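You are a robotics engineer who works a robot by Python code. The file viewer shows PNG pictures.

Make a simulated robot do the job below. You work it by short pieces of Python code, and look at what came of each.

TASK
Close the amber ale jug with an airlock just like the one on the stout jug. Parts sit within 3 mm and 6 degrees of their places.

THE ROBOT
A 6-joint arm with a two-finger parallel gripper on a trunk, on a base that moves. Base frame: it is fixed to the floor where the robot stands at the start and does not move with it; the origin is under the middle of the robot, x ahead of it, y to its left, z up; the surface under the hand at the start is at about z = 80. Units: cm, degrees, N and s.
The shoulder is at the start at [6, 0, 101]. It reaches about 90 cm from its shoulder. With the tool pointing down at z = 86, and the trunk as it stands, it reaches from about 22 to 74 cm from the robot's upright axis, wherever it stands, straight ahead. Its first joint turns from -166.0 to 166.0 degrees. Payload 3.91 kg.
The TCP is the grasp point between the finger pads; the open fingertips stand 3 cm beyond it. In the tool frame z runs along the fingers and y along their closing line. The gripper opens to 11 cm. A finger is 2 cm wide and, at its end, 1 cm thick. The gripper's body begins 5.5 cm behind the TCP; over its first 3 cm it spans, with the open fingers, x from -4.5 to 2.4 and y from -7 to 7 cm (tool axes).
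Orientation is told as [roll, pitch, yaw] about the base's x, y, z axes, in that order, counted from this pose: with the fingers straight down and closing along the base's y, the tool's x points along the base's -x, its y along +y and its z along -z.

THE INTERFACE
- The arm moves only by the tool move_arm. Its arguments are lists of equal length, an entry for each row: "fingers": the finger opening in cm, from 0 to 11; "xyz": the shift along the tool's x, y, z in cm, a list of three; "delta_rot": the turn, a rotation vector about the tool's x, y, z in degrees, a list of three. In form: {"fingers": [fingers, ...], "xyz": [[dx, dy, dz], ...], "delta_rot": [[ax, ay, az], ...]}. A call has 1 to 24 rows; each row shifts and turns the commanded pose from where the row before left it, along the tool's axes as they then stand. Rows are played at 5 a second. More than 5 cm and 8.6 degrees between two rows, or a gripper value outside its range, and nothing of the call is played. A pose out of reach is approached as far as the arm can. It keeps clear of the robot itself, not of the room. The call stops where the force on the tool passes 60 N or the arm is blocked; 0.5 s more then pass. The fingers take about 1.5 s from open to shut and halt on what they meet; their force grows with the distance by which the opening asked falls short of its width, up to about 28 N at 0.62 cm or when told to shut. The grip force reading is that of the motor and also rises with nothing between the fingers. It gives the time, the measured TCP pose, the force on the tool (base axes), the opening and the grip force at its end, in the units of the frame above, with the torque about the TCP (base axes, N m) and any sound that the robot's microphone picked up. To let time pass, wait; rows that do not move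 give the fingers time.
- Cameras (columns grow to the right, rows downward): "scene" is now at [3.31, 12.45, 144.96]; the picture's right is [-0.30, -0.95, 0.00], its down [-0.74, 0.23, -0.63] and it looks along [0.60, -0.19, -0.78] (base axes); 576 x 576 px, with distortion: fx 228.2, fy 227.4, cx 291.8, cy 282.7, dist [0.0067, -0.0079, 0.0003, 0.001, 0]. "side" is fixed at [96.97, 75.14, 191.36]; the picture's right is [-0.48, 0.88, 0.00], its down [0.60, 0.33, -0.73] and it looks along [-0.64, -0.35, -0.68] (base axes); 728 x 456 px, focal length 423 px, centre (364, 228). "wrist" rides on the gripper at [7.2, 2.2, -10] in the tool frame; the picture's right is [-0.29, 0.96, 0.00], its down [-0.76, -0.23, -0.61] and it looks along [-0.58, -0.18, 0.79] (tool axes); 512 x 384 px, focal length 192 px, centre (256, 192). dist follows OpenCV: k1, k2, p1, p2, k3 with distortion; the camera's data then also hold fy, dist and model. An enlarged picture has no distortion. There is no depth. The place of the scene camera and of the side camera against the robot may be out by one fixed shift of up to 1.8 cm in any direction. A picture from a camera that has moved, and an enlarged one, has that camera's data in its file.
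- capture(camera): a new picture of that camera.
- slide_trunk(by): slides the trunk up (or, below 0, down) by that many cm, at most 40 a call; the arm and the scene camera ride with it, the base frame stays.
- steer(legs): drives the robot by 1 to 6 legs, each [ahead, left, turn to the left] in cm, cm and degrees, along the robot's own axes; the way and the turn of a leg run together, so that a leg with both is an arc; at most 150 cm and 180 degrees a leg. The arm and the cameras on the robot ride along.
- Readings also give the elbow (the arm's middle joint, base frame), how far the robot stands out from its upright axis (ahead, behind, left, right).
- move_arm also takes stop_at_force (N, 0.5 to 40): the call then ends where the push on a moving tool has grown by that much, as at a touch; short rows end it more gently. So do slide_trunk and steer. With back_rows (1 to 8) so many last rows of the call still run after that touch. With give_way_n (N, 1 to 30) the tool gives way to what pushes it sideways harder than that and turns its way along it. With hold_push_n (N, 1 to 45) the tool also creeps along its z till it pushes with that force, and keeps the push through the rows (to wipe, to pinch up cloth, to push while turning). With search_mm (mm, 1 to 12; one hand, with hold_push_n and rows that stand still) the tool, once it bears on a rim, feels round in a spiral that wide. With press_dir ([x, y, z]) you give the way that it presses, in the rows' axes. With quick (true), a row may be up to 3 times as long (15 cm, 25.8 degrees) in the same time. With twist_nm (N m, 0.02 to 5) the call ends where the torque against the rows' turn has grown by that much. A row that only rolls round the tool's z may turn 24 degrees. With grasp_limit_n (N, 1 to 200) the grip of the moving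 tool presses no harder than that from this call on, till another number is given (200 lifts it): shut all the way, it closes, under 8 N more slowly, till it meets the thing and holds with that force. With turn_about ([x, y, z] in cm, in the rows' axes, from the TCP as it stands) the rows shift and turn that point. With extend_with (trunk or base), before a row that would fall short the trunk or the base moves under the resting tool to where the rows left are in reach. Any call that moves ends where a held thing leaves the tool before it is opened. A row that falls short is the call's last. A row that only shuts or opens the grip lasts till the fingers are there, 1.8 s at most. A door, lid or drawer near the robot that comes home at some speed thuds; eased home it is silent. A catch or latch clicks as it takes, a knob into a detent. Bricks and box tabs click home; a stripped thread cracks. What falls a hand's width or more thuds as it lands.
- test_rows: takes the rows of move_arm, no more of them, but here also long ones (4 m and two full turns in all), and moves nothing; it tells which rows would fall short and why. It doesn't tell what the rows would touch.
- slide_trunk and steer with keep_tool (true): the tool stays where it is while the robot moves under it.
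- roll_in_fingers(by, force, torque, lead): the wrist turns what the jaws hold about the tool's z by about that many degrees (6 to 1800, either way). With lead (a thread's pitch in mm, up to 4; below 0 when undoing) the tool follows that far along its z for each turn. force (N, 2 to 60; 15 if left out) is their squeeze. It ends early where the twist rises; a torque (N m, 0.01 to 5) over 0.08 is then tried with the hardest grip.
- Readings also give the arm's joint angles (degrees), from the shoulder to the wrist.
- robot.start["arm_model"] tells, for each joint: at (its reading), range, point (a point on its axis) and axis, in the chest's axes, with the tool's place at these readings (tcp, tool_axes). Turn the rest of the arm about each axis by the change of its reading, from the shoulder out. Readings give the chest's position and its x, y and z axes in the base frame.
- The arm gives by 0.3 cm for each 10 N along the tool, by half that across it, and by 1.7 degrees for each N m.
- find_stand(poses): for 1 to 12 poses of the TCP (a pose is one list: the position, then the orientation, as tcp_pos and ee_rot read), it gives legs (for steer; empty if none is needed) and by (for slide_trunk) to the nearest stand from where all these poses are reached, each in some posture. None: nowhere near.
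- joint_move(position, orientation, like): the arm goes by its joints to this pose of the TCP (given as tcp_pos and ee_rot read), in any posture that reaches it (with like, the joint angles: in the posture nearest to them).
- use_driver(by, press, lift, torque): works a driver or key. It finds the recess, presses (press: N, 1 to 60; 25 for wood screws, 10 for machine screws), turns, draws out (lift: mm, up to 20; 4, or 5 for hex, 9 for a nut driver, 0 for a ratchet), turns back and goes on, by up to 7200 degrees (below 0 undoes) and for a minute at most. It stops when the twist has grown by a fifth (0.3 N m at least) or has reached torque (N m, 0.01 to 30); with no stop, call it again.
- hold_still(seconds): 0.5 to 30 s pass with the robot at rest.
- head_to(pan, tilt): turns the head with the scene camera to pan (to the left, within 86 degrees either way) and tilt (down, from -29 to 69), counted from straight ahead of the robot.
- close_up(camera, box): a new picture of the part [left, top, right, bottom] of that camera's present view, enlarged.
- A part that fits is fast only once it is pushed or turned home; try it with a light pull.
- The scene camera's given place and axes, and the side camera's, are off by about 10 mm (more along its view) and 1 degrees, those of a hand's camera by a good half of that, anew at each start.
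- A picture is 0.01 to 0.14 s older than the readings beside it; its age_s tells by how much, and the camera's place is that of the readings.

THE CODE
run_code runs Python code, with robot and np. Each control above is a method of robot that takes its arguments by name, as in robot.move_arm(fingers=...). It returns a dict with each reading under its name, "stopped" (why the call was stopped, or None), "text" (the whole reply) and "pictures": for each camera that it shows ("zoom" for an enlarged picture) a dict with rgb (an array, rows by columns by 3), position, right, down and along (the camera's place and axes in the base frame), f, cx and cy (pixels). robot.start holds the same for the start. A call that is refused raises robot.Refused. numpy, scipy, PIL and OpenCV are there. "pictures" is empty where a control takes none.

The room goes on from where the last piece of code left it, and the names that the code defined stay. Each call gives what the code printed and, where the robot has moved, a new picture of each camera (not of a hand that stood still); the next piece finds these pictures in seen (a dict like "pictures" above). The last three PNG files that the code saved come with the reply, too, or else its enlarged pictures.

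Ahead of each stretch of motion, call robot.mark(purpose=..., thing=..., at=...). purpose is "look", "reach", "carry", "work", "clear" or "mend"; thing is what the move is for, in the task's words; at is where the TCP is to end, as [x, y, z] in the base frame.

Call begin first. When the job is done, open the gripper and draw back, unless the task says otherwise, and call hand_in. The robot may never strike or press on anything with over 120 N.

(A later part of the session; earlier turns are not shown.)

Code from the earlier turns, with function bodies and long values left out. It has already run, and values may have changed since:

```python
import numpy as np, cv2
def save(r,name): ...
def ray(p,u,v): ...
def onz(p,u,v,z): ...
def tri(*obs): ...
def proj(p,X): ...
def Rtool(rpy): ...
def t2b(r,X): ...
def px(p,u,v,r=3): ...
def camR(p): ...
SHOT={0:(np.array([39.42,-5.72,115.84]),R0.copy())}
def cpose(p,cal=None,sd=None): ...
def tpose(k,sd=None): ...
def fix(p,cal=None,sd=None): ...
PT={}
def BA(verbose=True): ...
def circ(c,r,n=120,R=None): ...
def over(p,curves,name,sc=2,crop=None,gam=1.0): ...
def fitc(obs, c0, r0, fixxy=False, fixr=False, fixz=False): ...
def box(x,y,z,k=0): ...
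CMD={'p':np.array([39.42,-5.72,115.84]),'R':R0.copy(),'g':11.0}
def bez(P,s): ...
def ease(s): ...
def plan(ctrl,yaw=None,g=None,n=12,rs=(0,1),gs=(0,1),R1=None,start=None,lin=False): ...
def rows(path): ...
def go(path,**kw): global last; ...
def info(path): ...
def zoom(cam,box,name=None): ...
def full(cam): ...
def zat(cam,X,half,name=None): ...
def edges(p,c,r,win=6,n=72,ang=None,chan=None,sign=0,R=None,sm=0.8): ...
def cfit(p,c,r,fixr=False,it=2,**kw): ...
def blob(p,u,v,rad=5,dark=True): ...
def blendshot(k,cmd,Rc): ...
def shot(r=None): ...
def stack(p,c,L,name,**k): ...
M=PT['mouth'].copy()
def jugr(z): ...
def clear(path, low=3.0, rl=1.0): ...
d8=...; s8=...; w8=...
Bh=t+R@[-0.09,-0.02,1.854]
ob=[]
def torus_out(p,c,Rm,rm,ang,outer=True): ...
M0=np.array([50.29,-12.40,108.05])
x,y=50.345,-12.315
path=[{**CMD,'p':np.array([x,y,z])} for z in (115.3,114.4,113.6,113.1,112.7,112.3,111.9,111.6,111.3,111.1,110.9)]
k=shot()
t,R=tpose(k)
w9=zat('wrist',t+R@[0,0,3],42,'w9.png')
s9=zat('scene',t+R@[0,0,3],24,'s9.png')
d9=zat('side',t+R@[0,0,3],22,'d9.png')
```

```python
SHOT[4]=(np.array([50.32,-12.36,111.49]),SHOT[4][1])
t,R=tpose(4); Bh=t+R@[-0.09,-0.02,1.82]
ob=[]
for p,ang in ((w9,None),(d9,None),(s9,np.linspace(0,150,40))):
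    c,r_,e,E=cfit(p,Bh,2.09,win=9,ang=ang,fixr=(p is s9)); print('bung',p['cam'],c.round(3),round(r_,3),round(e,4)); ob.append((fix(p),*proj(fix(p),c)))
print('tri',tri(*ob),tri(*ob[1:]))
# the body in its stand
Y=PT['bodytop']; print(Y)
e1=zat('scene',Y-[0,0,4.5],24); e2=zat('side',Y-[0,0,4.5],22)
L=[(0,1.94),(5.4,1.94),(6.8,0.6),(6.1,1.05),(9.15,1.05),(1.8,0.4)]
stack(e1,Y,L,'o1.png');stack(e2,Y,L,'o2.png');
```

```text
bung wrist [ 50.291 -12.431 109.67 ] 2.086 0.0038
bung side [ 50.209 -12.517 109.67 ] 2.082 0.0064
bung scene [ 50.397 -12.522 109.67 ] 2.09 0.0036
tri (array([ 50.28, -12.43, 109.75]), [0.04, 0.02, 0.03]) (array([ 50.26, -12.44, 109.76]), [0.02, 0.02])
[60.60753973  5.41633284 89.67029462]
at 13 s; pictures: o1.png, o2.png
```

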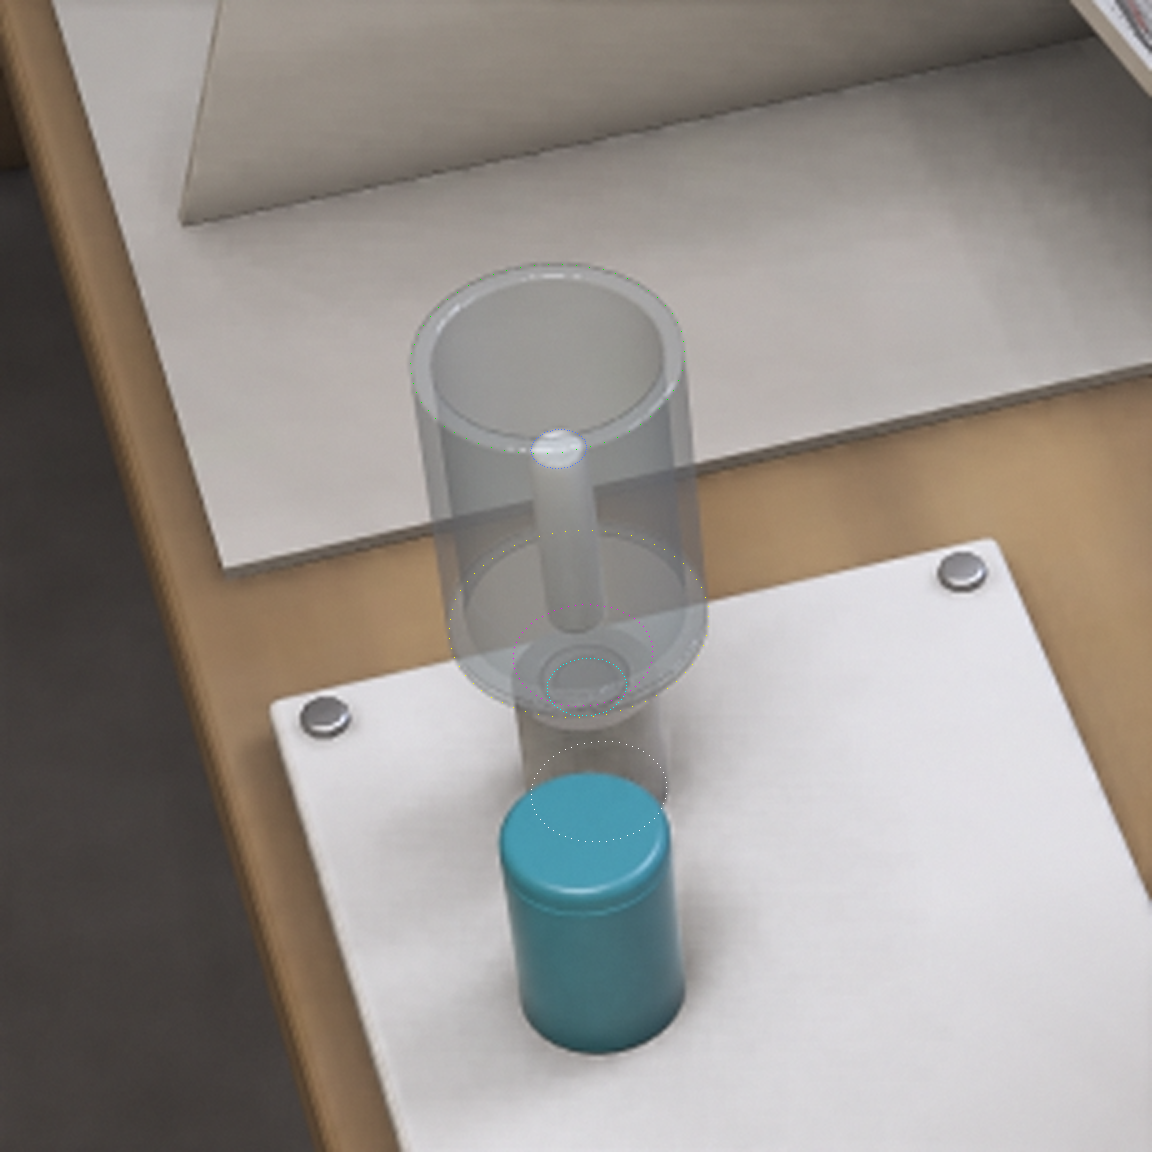

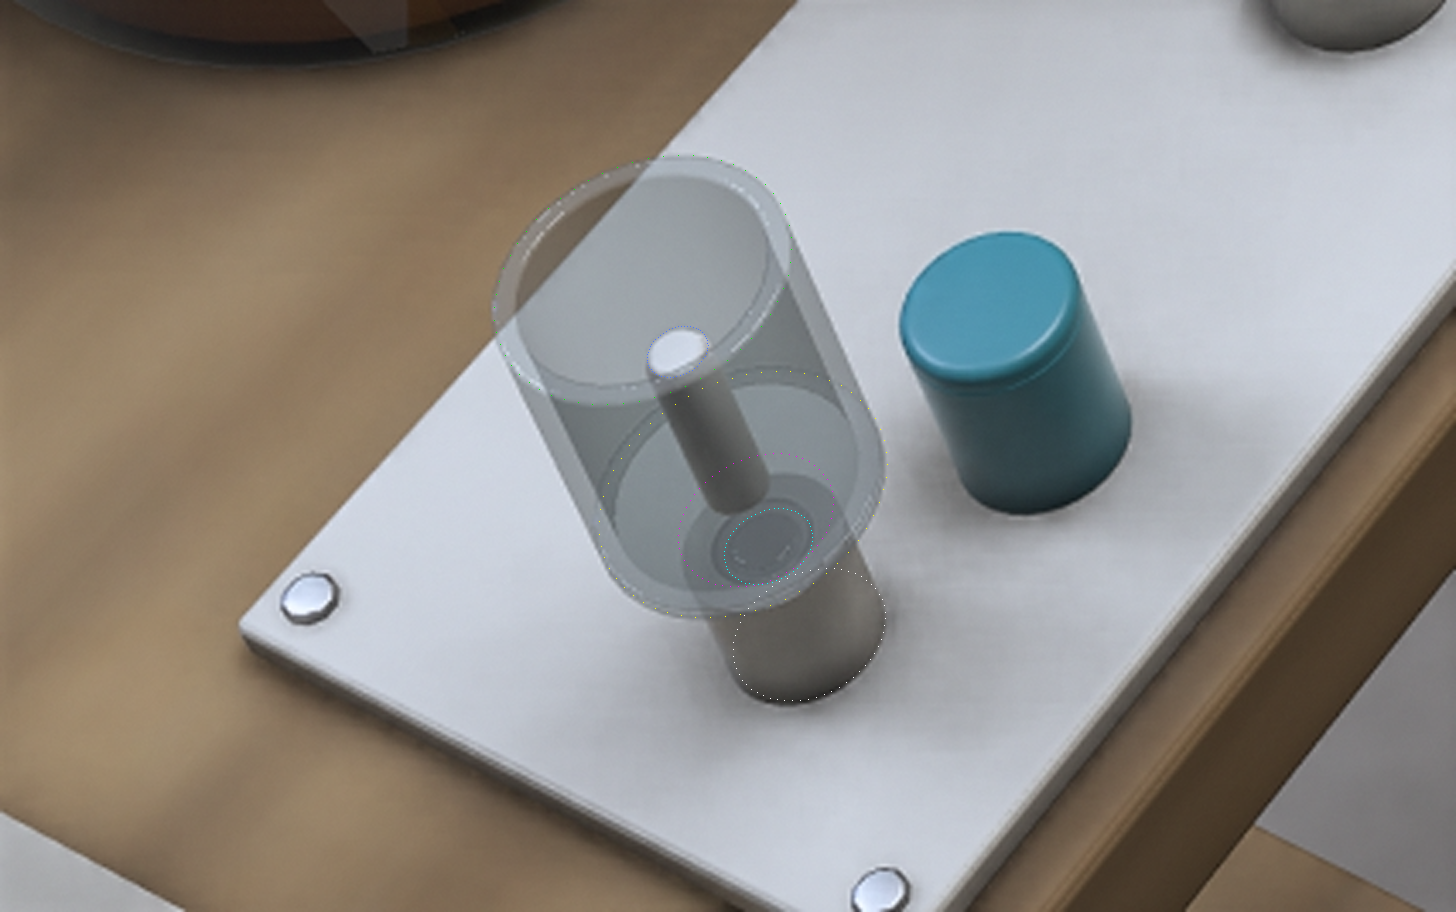

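```python
BC=np.array([50.27,-12.43,109.75])
p1=[{**CMD,'p':np.array([50.345,-12.315,111.4]),'g':4.6},{**CMD,'p':np.array([50.345,-12.315,111.4]),'g':5.6}]
p1+=plan([[50.345,-12.2,114.6]],n=3,start=p1[-1])
def spline(pts,n,start,yaw=None,g=None,**kw):
    from scipy.interpolate import PchipInterpolator
    P=np.array([start['p']]+list(pts),float); d=np.r_[0,np.cumsum(np.linalg.norm(np.diff(P,axis=0),axis=1))]
    f=PchipInterpolator(d,P); ss=np.linspace(0,d[-1],400); C=f(ss); L=np.r_[0,np.cumsum(np.linalg.norm(np.diff(C,axis=0),axis=1))]
    out=plan([P[-1]],yaw=yaw,g=g,n=n,start=start,**kw)
    for i,w in enumerate(out): w['p']=f(np.interp(ease((i+1)/n)*L[-1],L,ss))
    return out
p2=spline([[51.5,-8,115.6],[55,0,113],[58.3,4.8,104],[59.7,5.39,96.5],[60.6,5.39,92.6],[60.61,5.39,89.0]],17,p1[-1])
p2.append({**p2[-1],'g':2.8})
print(np.array([w['p'] for w in p2]).round(1)); print(clear(p2))
robot.mark(purpose='clear',thing='bung in the amber ale jug',at=[50.3,-12.2,114.6])
r=go(p1)
info(p2)
robot.mark(purpose='reach',thing='clear body of the airlock',at=[60.6,5.4,89.0])
r=go(p2); k=shot(); t,R=tpose(k)
wa=zat('wrist',t+R@[0,0,1.5],56,'w.png')
sa=zat('scene',t+R@[0,0,1],30,'s.png')
da=zat('side',t+R@[0,0,-4],45,'d.png')
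```

```text
[[ 50.5 -11.3 114.9]
 [ 50.9 -10.  115.3]
 [ 51.4  -8.3 115.6]
 [ 52.2  -6.2 115.4]
 [ 53.1  -3.8 114.8]
 [ 54.3  -1.4 113.8]
 [ 55.5   0.9 112.2]
 [ 56.6   2.7 109.7]
 [ 57.5   4.1 106.8]
 [ 58.3   4.8 103.8]
 [ 58.9   5.2 100.8]
 [ 59.4   5.4  97.9]
 [ 60.    5.4  95.4]
 [ 60.6   5.4  93.2]
 [ 60.6   5.4  91.4]
 [ 60.6   5.4  89.9]
 [ 60.6   5.4  89. ]
 [ 60.6   5.4  89. ]]
[20.2 20.2 21.3 22.2 24.5 27.1 10.8 12.8 13.  11.  10.  10.2  9.6  8.3
  7.8  7.8  7.8  7.8]
clock: 14.5
tcp_pos: [50.37, -12.18, 114.74]
ee_rot: [0.0, -0.1, -99.9]
ft_force: [0.0, -0.2, 0.0]
moment: [-0.01, 0.02, -0.02]
grip_width: 5.6
gripper_force: 0.0
joint angles: [15.4, 24.0, 0.0, 61.2, -0.1, 94.7, 84.5]
elbow: [17.48, -2.98, 135.56]
joints allow a turn about the tool's z of: [80.0, -250.0]
trunk travel left (down, up): [-45.0, 14.0]
robot x, y, heading: [-0.02, -0.11, 0.0]
stands out: [56.2, 29.6, 29.6, 29.6]
chest position: [0.02, 0.08, 100.99]
chest axes: [[1.0, 0.0, -0.0006], [0.0, 1.0, -0.0002], [0.0006, 0.0002, 1.0]]
head pan, tilt: [-17.3, 50.8]
cmd [ 50.34 -12.2  114.6 ] read-cmd [0.02 0.02 0.14]
n 18 max step 3.28 max rot 0.0
clock: 18.8
tcp_pos: [60.56, 5.37, 88.94]
ee_rot: [-0.1, -0.2, -99.8]
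ft_force: [-0.7, 0.2, -0.6]
moment: [0.02, 0.01, 0.03]
grip_width: 3.8
gripper_force: 27.6
joint angles: [-5.7, 49.6, 0.0, 66.2, -0.1, 64.3, 105.6]
elbow: [31.53, 2.81, 126.86]
joints allow a turn about the tool's z of: [60.0, -270.0]
trunk travel left (down, up): [-45.0, 14.0]
robot x, y, heading: [-0.02, -0.11, 0.0]
stands out: [66.5, 29.6, 29.6, 29.6]
chest position: [0.06, 0.12, 100.99]
chest axes: [[1.0, 0.0, -0.0011], [0.0, 1.0, -0.0006], [0.0011, 0.0006, 1.0]]
head pan, tilt: [-17.3, 50.8]
cmd [60.61  5.39 89.  ] read-cmd [-0.05 -0.02 -0.06]
shot 5 tcp read [60.56, 5.37, 88.94] from cam [60.59  5.51 88.98] cmd [60.61  5.39 89.  ] [-8.000e-02 -6.000e-02 -9.971e+01]
at 19 s; pictures: scene, wrist, side, w.png, s.png, d.png
```

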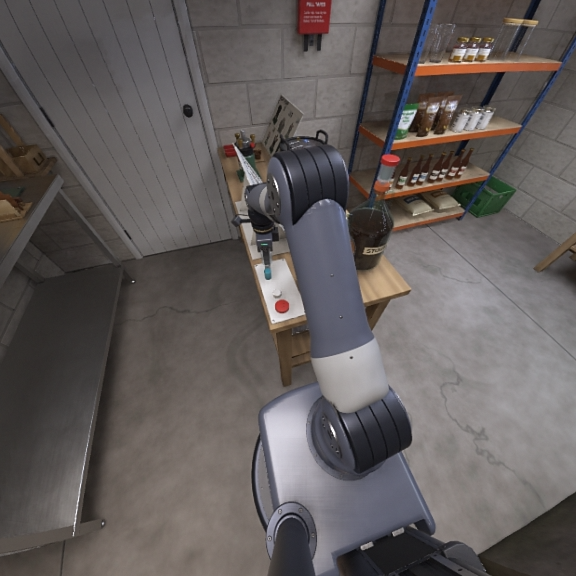

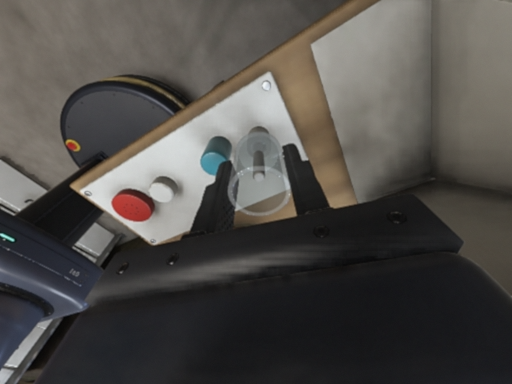

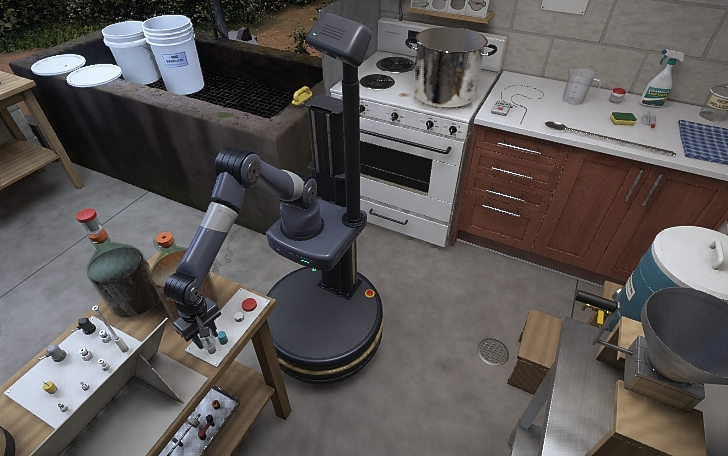

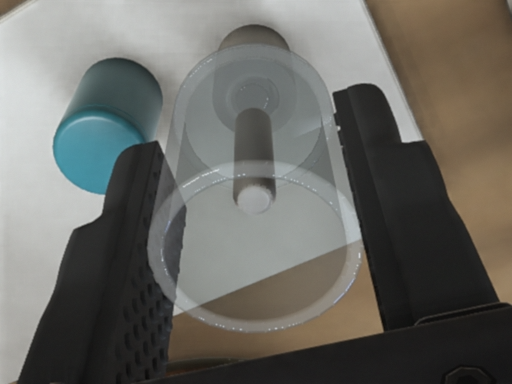

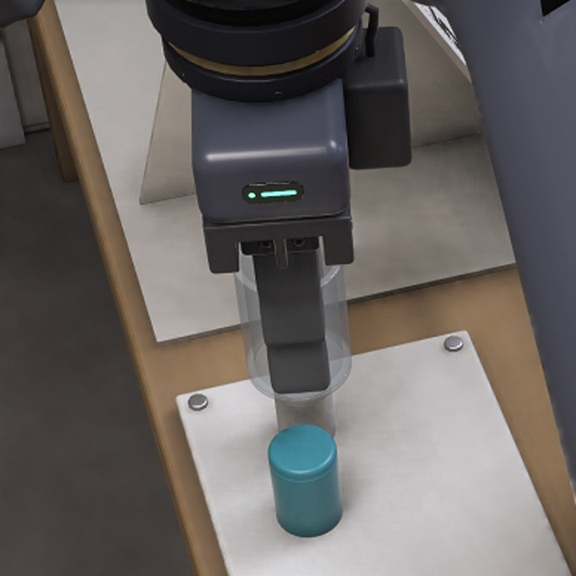

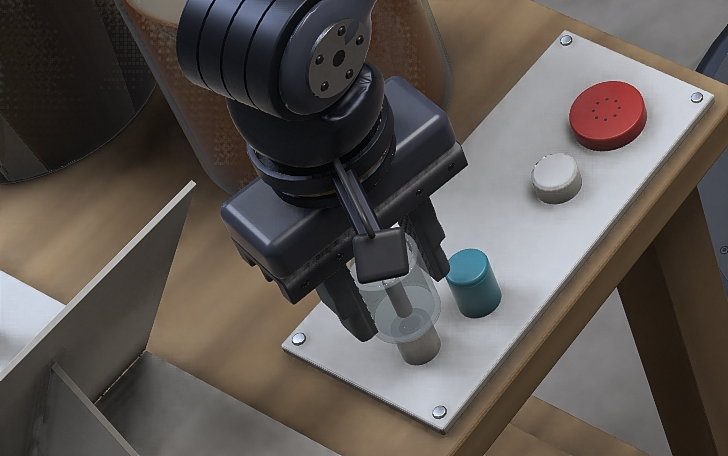

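```python
t,R=tpose(5)
c,r_,e,E=cfit(wa,PT['bodytop'],1.94,win=5); print('body top in tool',(R.T@(c-t)).round(3),r_,e)
c2_,r_,e,E=cfit(wa,PT['tube'],0.39,win=5); print('tube in tool',(R.T@(c2_-t)).round(3),r_,e)
CMD['g']=2.8
path=spline([[60.61,5.39,92.8],[59.7,5.3,97.5],[58.2,4.6,106],[55.3,0.5,117.5],[52,-7.5,121.2],[50.33,-12.37,119.6]],18,CMD)
print(np.array([w['p'] for w in path]).round(1)); print(clear(path,8.6+1.5,1.0)); info(path)
robot.mark(purpose='carry',thing='clear body to the bung',at=[50.3,-12.4,116.0])
r=go(path); k=shot(); t,R=tpose(k)
wb=zat('wrist',t+R@[0,0,5],44,'w.png')
sb=zat('scene',t+R@[0,0,6],28,'s.png')
db=zat('side',t+R@[0,0,6],24,'d.png')
```

```text
body top in tool [ 0.077 -0.019 -0.69 ] 1.9291190605896338 0.008735329385799684
tube in tool [ 0.054 -0.01   1.113] 0.350958743068757 0.007504283876883067
[[ 60.6   5.4  90. ]
 [ 60.6   5.4  91.5]
 [ 60.6   5.4  93.4]
 [ 60.1   5.4  95.6]
 [ 59.6   5.3  98.3]
 [ 59.1   5.1 101.2]
 [ 58.5   4.8 104.4]
 [ 57.9   4.3 107.7]
 [ 57.2   3.5 111. ]
 [ 56.4   2.4 114.2]
 [ 55.5   0.8 117.1]
 [ 54.4  -1.4 119.1]
 [ 53.4  -3.9 120.4]
 [ 52.4  -6.3 121.1]
 [ 51.6  -8.5 121.1]
 [ 51.  -10.3 120.6]
 [ 50.6 -11.5 120.1]
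 [ 50.3 -12.4 119.6]]
[ 7.8  7.8  8.3  9.9 10.3 10.2 10.1  9.4 10.  11.8 10.9  8.4 24.4 21.9
 21.2 20.4 20.1 21. ]
n 18 max step 3.48 max rot 0.0
clock: 22.8
tcp_pos: [50.16, -12.4, 119.55]
ee_rot: [-0.1, -0.1, -99.8]
ft_force: [0.2, -0.2, 0.2]
moment: [0.0, 0.01, -0.05]
grip_width: 3.8
gripper_force: 28.1
joint angles: [15.6, 24.6, 0.0, 52.0, -0.1, 103.5, 84.2]
elbow: [18.15, -3.17, 135.24]
joints allow a turn about the tool's z of: [80.0, -250.0]
trunk travel left (down, up): [-45.0, 14.0]
robot x, y, heading: [-0.02, -0.11, 0.0]
stands out: [56.1, 29.6, 29.6, 29.6]
chest position: [0.01, 0.08, 100.99]
chest axes: [[1.0, 0.0, -0.0006], [0.0, 1.0, -0.0002], [0.0006, 0.0002, 1.0]]
head pan, tilt: [-17.3, 50.8]
cmd [ 50.33 -12.37 119.6 ] read-cmd [-0.17 -0.03 -0.05]
shot 6 tcp read [50.16, -12.4, 119.55] from cam [ 50.13 -12.33 119.66] cmd [ 50.33 -12.37 119.6 ] [ 5.000e-02 -1.100e-01 -9.976e+01]
at 23 s; pictures: scene, wrist, side, w.png, s.png, d.png
```

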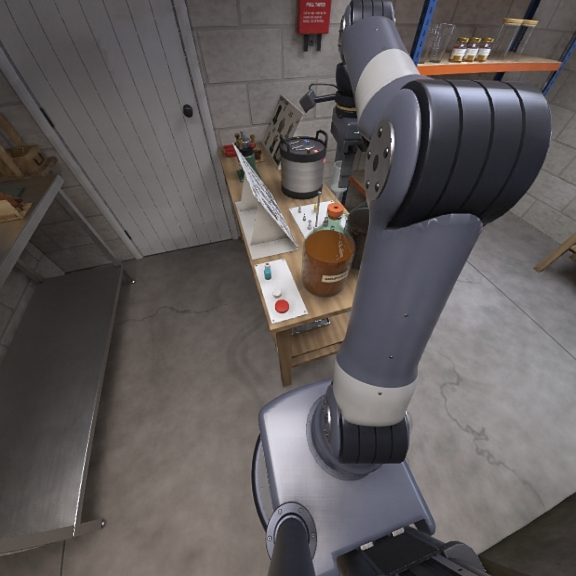

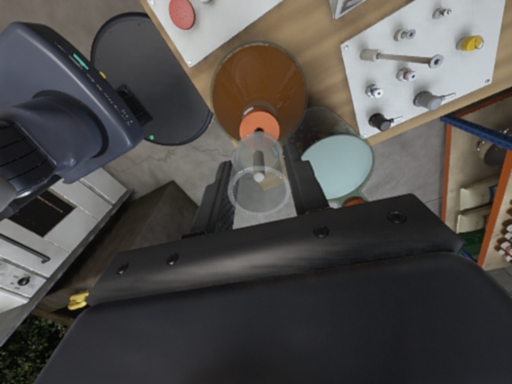

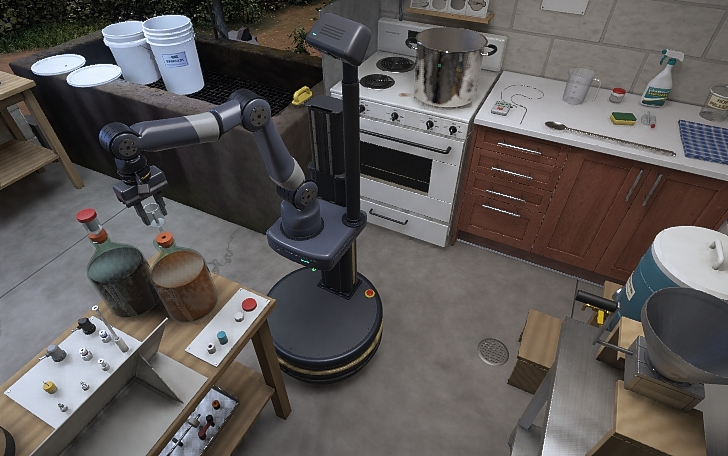

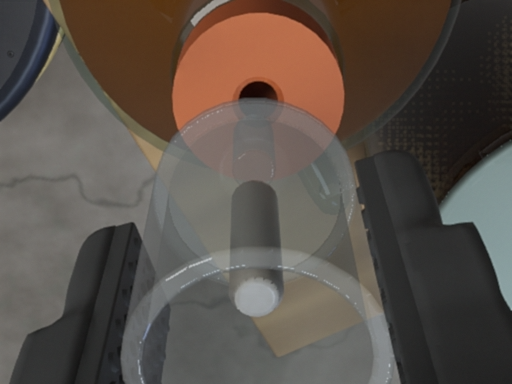

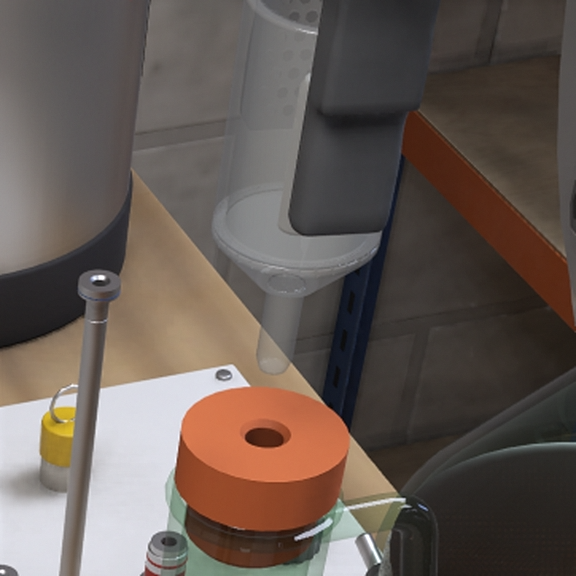

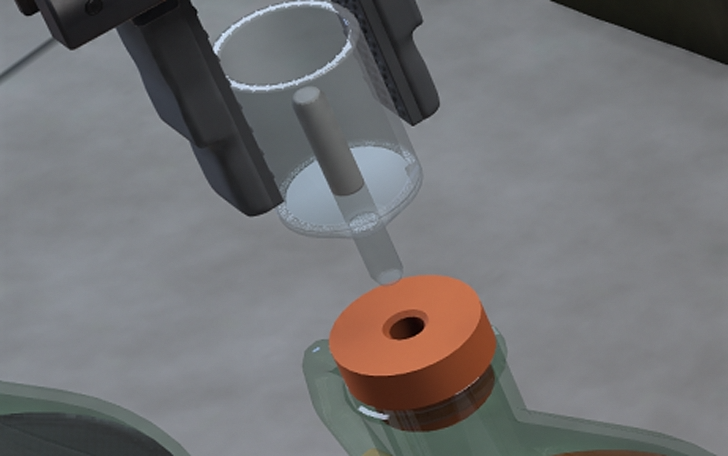

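```python
t,R=tpose(6)
ob=[]
for p,ang in ((wb,np.linspace(-40,200,50)),(db,None),(sb,None)):
    c,r_,e,E=cfit(p,BC,2.085,win=9,ang=ang); print('bung',p['cam'],c.round(3),round(r_,3),round(e,4)); ob.append((fix(p),*proj(fix(p),c)))
print('tri',tri(*ob),tri(*ob[1:]))
ax=t+R@[0.06,-0.015,0]; print('body axis by arm',ax)
def enh(p,box,sc=5):
    im=p['rgb'][box[1]:box[3],box[0]:box[2]].astype(float); lo,hi=np.percentile(im,[2,98])
    return dict(p,rgb=np.clip((p['rgb'].astype(float)-lo)/(hi-lo)*255,0,255).astype(np.uint8))
def cyl(p,c,r,z0,z1):
    q=fix(p); v=(np.array(c)-q['position'])[:2]; n=np.array([-v[1],v[0]])/np.linalg.norm(v)
    return np.concatenate([np.array([[*(np.array(c)[:2]+s*r*n),z] for z in np.linspace(z0,z1,40)]) for s in(-1,1)])
for p,b,nm in ((sb,[200,180,390,460],'o1.png'),(db,[270,130,450,350],'o2.png'),(wb,[170,60,350,330],'o3.png')):
    over(enh(p,b),[cyl(p,ax,0.45,ax[2]-6,ax[2]-8.1),circ(ax-[0,0,8.1],0.45,40),circ(ax-[0,0,4.6],1.93,240),circ(BC,0.47,40),circ(ax-[0,0,1.11],0.35,40)],nm,sc=4,crop=b)
```

```text
bung wrist [ 50.31  -12.398 109.75 ] 2.08 0.003
bung side [ 50.275 -12.436 109.75 ] 2.085 0.0043
bung scene [ 50.293 -12.465 109.75 ] 2.088 0.0063
tri (array([ 50.29, -12.43, 109.75]), [0.04, 0.01, 0.03]) (array([ 50.27, -12.45, 109.75]), [0.01, 0.01])
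body axis by arm [ 50.23251454 -12.30636345 119.60272439]
at 23 s; pictures: o1.png, o2.png, o3.png
```

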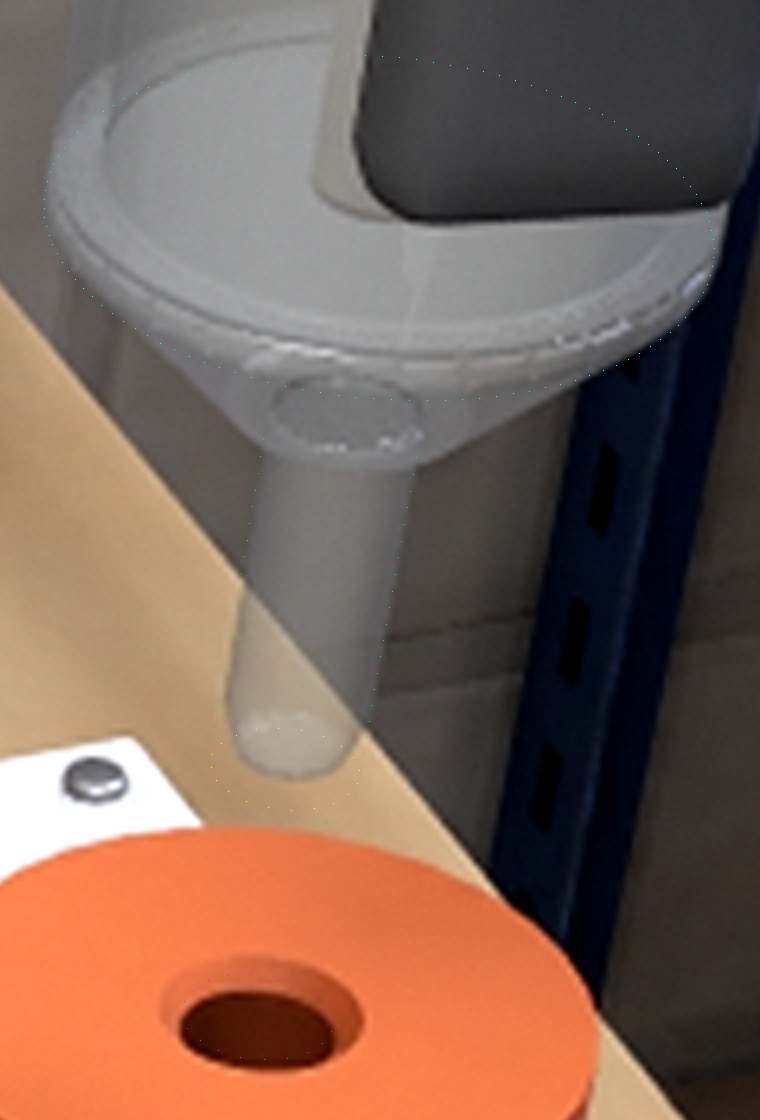

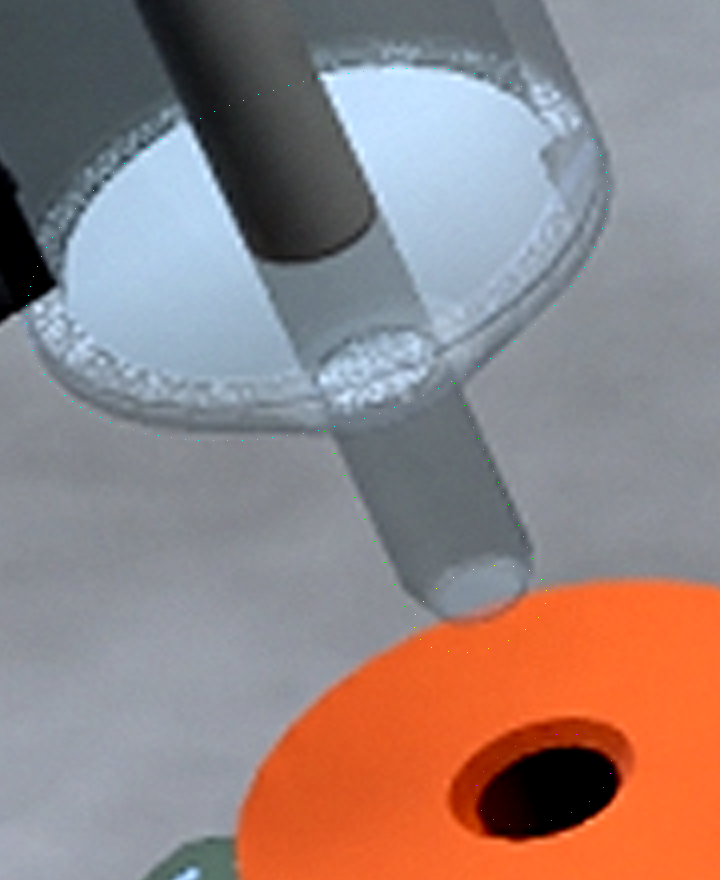

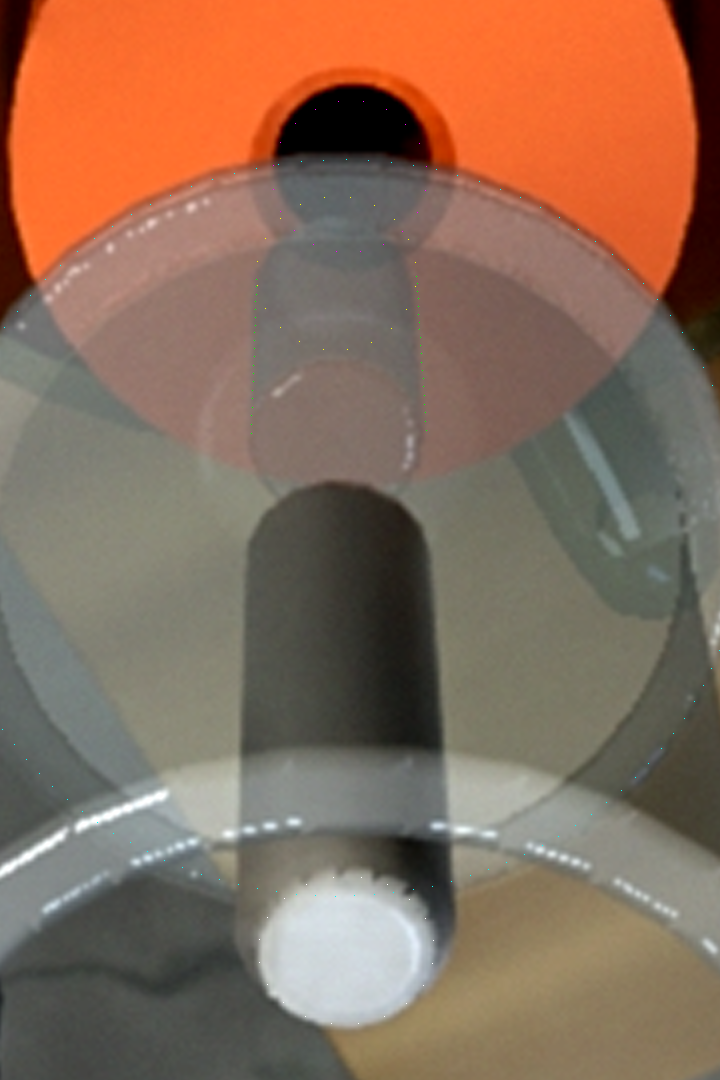

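```python
x,y=50.39,-12.48
path=[{**CMD,'p':np.array([x,y,z])} for z in (119.0,118.4,118.0,117.6,117.2,116.8,116.4,116.05,115.75,115.5,115.25)]
robot.mark(purpose='carry',thing='clear body into the bung',at=[x,y,115.8])
r=go(path,stop_at_force=14); k=shot(); t,R=tpose(k)
wc=zat('wrist',t+R@[0,0,3],50,'w.png')
sc=zat('scene',t+R@[0,0,4],28,'s.png')
dc=zat('side',t+R@[0,0,4],24,'d.png')
```

```text
clock: 25.4
tcp_pos: [50.19, -12.44, 115.61]
ee_rot: [0.0, -0.1, -99.8]
ft_force: [-1.5, 0.5, 6.3]
moment: [0.05, 0.03, 0.01]
grip_width: 3.8
gripper_force: 27.6
joint angles: [15.8, 24.2, 0.0, 59.5, -0.1, 96.3, 84.1]
elbow: [17.48, -3.15, 135.32]
joints allow a turn about the tool's z of: [80.0, -250.0]
trunk travel left (down, up): [-45.0, 14.0]
robot x, y, heading: [-0.02, -0.11, 0.0]
stands out: [56.1, 29.6, 29.6, 29.6]
chest position: [-0.03, 0.09, 101.01]
chest axes: [[1.0, 0.0, -0.0002], [0.0, 1.0, -0.0003], [0.0002, 0.0003, 1.0]]
head pan, tilt: [-17.3, 50.8]
heard: snap
cmd [ 50.39 -12.48 115.25] read-cmd [-0.2   0.04  0.36]
shot 7 tcp read [50.19, -12.44, 115.61] from cam [ 50.3  -12.44 115.59] cmd [ 50.39 -12.48 115.25] [ 4.000e-02 -0.000e+00 -9.977e+01]
at 25 s; pictures: scene, wrist, side, w.png, s.png, d.png
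```

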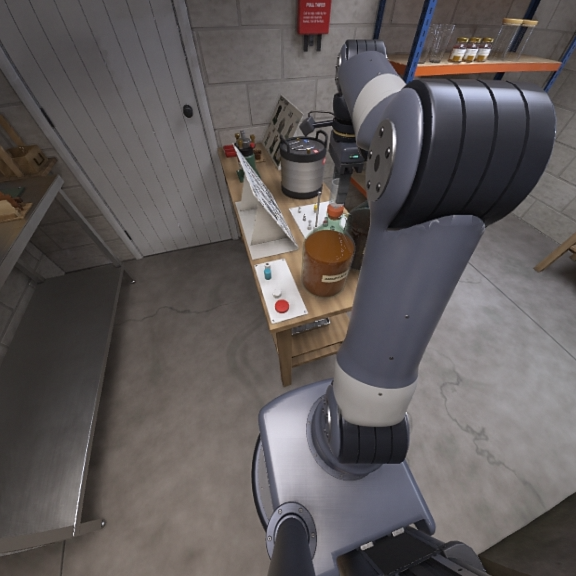

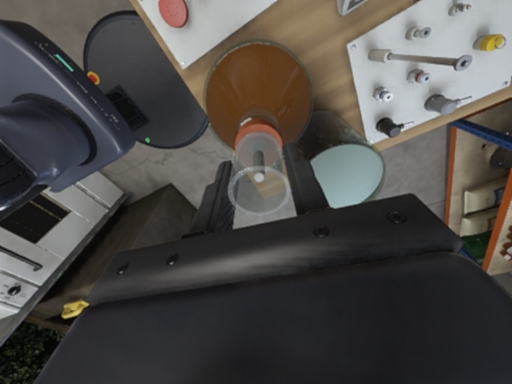

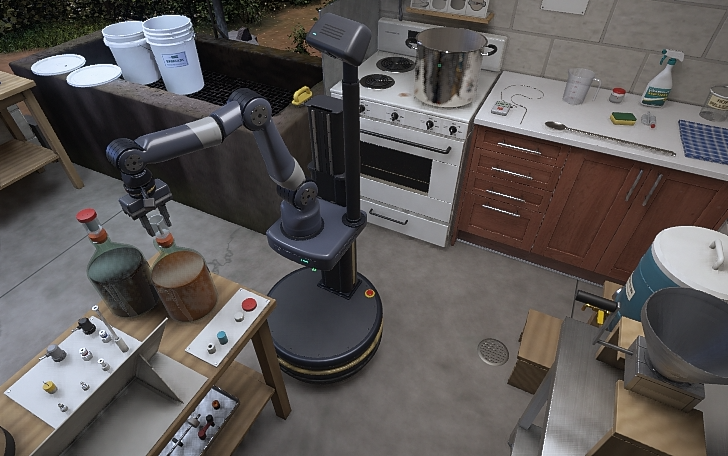

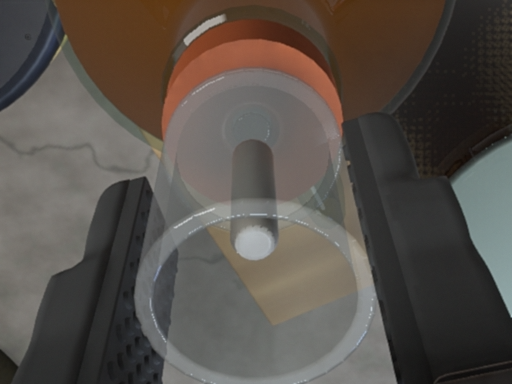

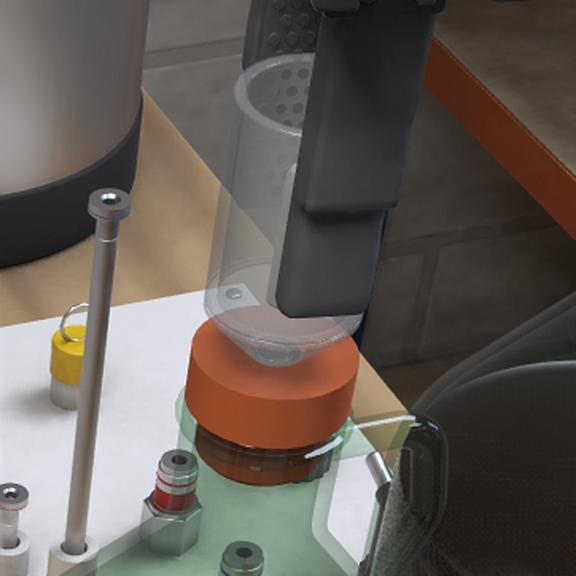

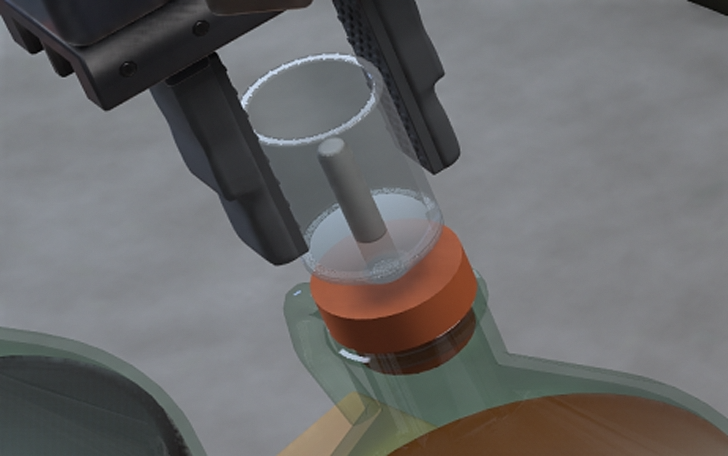

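```python
SHOT[7]=(np.array([50.28,-12.45,115.58]),SHOT[7][1])
TE=PT['teal'].copy(); print(TE)
p1=[{**CMD,'p':np.array([50.36,-12.47,115.5]),'g':4.4},{**CMD,'p':np.array([50.36,-12.47,115.5]),'g':5.4}]
p1+=plan([[50.45,-11.9,120.0]],n=3,start=p1[-1])
p2=spline([[51.3,-8,120.3],[54,0.5,115],[56.1,5.4,103],[56.58,6.2,92],[56.58,6.2,86.36]],17,p1[-1],g=3.6,gs=(0.25,0.7))
p2.append({**p2[-1],'g':1.4})
print(np.array([w['p'] for w in p2]).round(1)); print(clear(p2))
robot.mark(purpose='clear',thing='clear body in the bung',at=[50.45,-11.9,120.0])
r=go(p1)
info(p2)
robot.mark(purpose='reach',thing='teal inner cup of the airlock',at=[56.58,6.2,86.36])
r=go(p2,grasp_limit_n=14); k=shot(); t,R=tpose(k)
wd=zat('wrist',t+R@[0,0,3.5],40,'w.png')
sd=zat('scene',t+R@[0,0,3],24,'s.png')
dd=zat('side',t+R@[0,0,3],22,'d.png')
```

```text
[56.58183029  6.22104288 84.05950275]
[[ 50.7 -10.9 120.2]
 [ 51.   -9.3 120.3]
 [ 51.5  -7.3 120.3]
 [ 52.1  -5.  119.5]
 [ 52.9  -2.6 118. ]
 [ 53.7  -0.3 115.9]
 [ 54.5   1.7 113.2]
 [ 55.2   3.4 110.1]
 [ 55.7   4.6 106.7]
 [ 56.1   5.4 103.2]
 [ 56.3   5.8  99.7]
 [ 56.5   6.   96.5]
 [ 56.6   6.2  93.6]
 [ 56.6   6.2  91.1]
 [ 56.6   6.2  89. ]
 [ 56.6   6.2  87.4]
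 [ 56.6   6.2  86.4]
 [ 56.6   6.2  86.4]]
[20.6 20.7 21.6 23.3 25.6 28.  30.1 13.2 13.1 10.5 10.  10.   7.6  7.
  7.   7.   7.   7. ]
clock: 27.0
tcp_pos: [50.34, -11.79, 120.07]
ee_rot: [0.1, -0.2, -100.0]
ft_force: [-0.4, 0.0, 1.0]
moment: [0.0, 0.02, 0.01]
grip_width: 5.4
gripper_force: 0.0
joint angles: [14.9, 24.6, 0.0, 51.2, -0.1, 104.1, 84.9]
elbow: [18.03, -3.12, 135.08]
joints allow a turn about the tool's z of: [80.0, -250.0]
trunk travel left (down, up): [-45.0, 14.0]
robot x, y, heading: [-0.02, -0.11, 0.0]
stands out: [56.2, 29.6, 29.6, 29.6]
chest position: [0.01, 0.08, 100.99]
chest axes: [[1.0, 0.0, -0.0006], [0.0, 1.0, -0.0002], [0.0006, 0.0002, 1.0]]
head pan, tilt: [-17.3, 50.8]
cmd [ 50.45 -11.9  120.  ] read-cmd [-0.11  0.11  0.07]
n 18 max step 3.67 max rot 0.0
clock: 31.5
tcp_pos: [56.53, 6.22, 86.42]
ee_rot: [-0.3, -0.2, -99.9]
ft_force: [-0.8, -1.1, -1.0]
moment: [-0.01, -0.01, -0.01]
grip_width: 2.45
gripper_force: 10.2
joint angles: [-7.0, 47.0, 0.0, 76.7, -0.1, 56.6, 107.0]
elbow: [30.5, 3.15, 128.04]
joints allow a turn about the tool's z of: [60.0, -280.0]
trunk travel left (down, up): [-45.0, 14.0]
robot x, y, heading: [-0.02, -0.11, 0.0]
stands out: [62.5, 29.6, 29.6, 29.6]
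chest position: [0.05, 0.12, 100.99]
chest axes: [[1.0, 0.0, -0.001], [0.0, 1.0, -0.0006], [0.001, 0.0006, 1.0]]
head pan, tilt: [-17.3, 50.8]
cmd [56.58  6.2  86.36] read-cmd [-0.05  0.02  0.06]
shot 8 tcp read [56.53, 6.22, 86.42] from cam [56.58  6.26 86.28] cmd [56.58  6.2  86.36] [ -0.12  -0.15 -99.8 ]
at 32 s; pictures: scene, wrist, side, w.png, s.png, d.png
```

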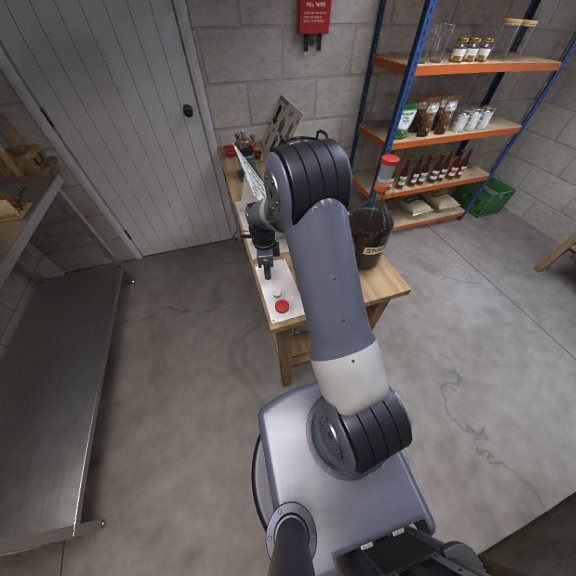

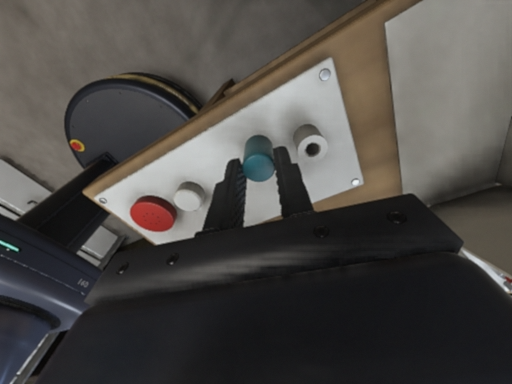

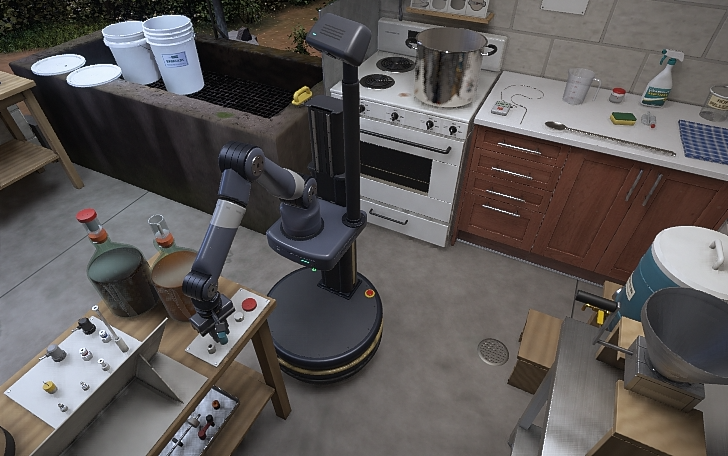

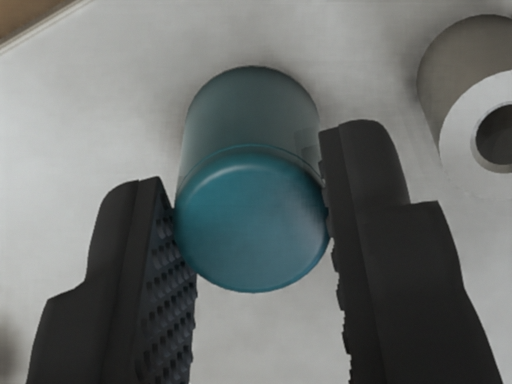

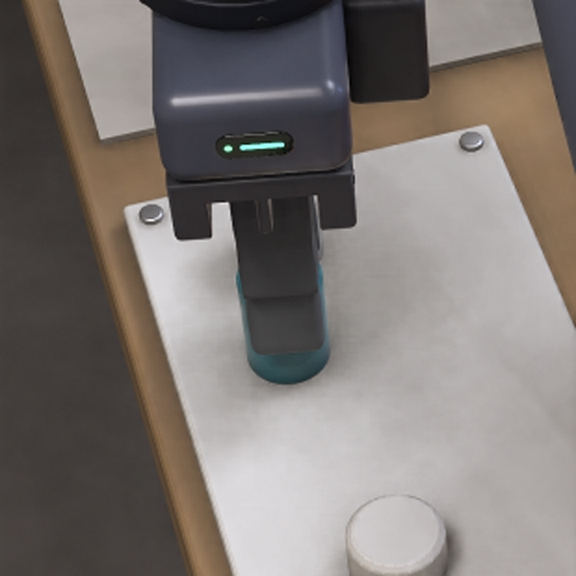

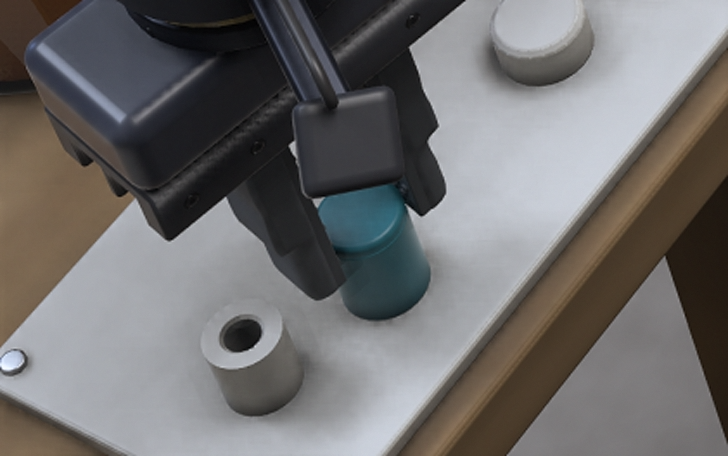

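```python
YT=np.array([50.28,-12.44,116.3])
q=zat('side',YT-[0,0,3.5],22)
over(q,[circ(YT,1.93),circ(YT,1.62),circ(YT-[0,0,5.25],1.93),circ(BC,2.085),circ(YT-[0,0,1.8],0.35)],'o1.png')
path=spline([[56.58,6.2,92],[56.1,5.4,104],[54.2,1.0,118.5],[51.6,-7.5,124.6],[50.37,-12.45,123.4]],19,CMD)
print(np.array([w['p'] for w in path]).round(1)); print(clear(path,5.9,1.3)); info(path)
robot.mark(purpose='carry',thing='teal inner cup into the clear body',at=[50.37,-12.45,119.5])
r=go(path); k=shot(); t,R=tpose(k)
we=zat('wrist',t+R@[0,0,5.5],38,'w.png')
se=zat('scene',t+R@[0,0,7],28,'s.png')
de=zat('side',t+R@[0,0,7],24,'d.png')
```

```text
[[ 56.6   6.2  87.4]
 [ 56.6   6.2  88.9]
 [ 56.6   6.2  90.8]
 [ 56.6   6.2  93.1]
 [ 56.5   6.1  95.9]
 [ 56.4   5.9  98.9]
 [ 56.2   5.6 102.2]
 [ 56.    5.2 105.6]
 [ 55.7   4.5 109.1]
 [ 55.2   3.6 112.6]
 [ 54.7   2.3 116. ]
 [ 54.1   0.7 119. ]
 [ 53.4  -1.4 121.4]
 [ 52.7  -3.7 123.2]
 [ 52.   -6.1 124.4]
 [ 51.4  -8.3 124.6]
 [ 50.9 -10.2 124.3]
 [ 50.6 -11.5 123.8]
 [ 50.4 -12.4 123.4]]
[ 7.   7.   7.   7.5  9.4 10.   9.7  9.9 12.4 13.2 30.8 29.  26.9 24.5
 22.3 21.4 20.2 20.4 21.2]
n 19 max step 3.64 max rot 0.0
clock: 35.7
tcp_pos: [50.32, -12.4, 123.58]
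ee_rot: [-0.1, -0.2, -99.9]
ft_force: [-0.9, 1.0, 0.1]
moment: [0.0, -0.02, 0.01]
grip_width: 2.4
gripper_force: 13.7
joint angles: [15.7, 26.3, 0.0, 42.9, 0.0, 110.8, 84.3]
elbow: [18.78, -3.72, 135.04]
joints allow a turn about the tool's z of: [80.0, -250.0]
trunk travel left (down, up): [-45.0, 14.0]
robot x, y, heading: [-0.02, -0.11, 0.0]
stands out: [56.2, 29.6, 29.6, 29.6]
chest position: [0.02, 0.07, 100.99]
chest axes: [[1.0, 0.0, -0.0007], [0.0, 1.0, -0.0001], [0.0007, 0.0001, 1.0]]
head pan, tilt: [-17.3, 50.8]
cmd [ 50.37 -12.45 123.4 ] read-cmd [-0.05  0.05  0.18]
shot 9 tcp read [50.32, -12.4, 123.58] from cam [ 50.24 -12.47 123.49] cmd [ 50.37 -12.45 123.4 ] [-1.000e-01 -3.000e-02 -9.984e+01]
at 36 s; pictures: scene, wrist, side, w.png, s.png, d.png
```

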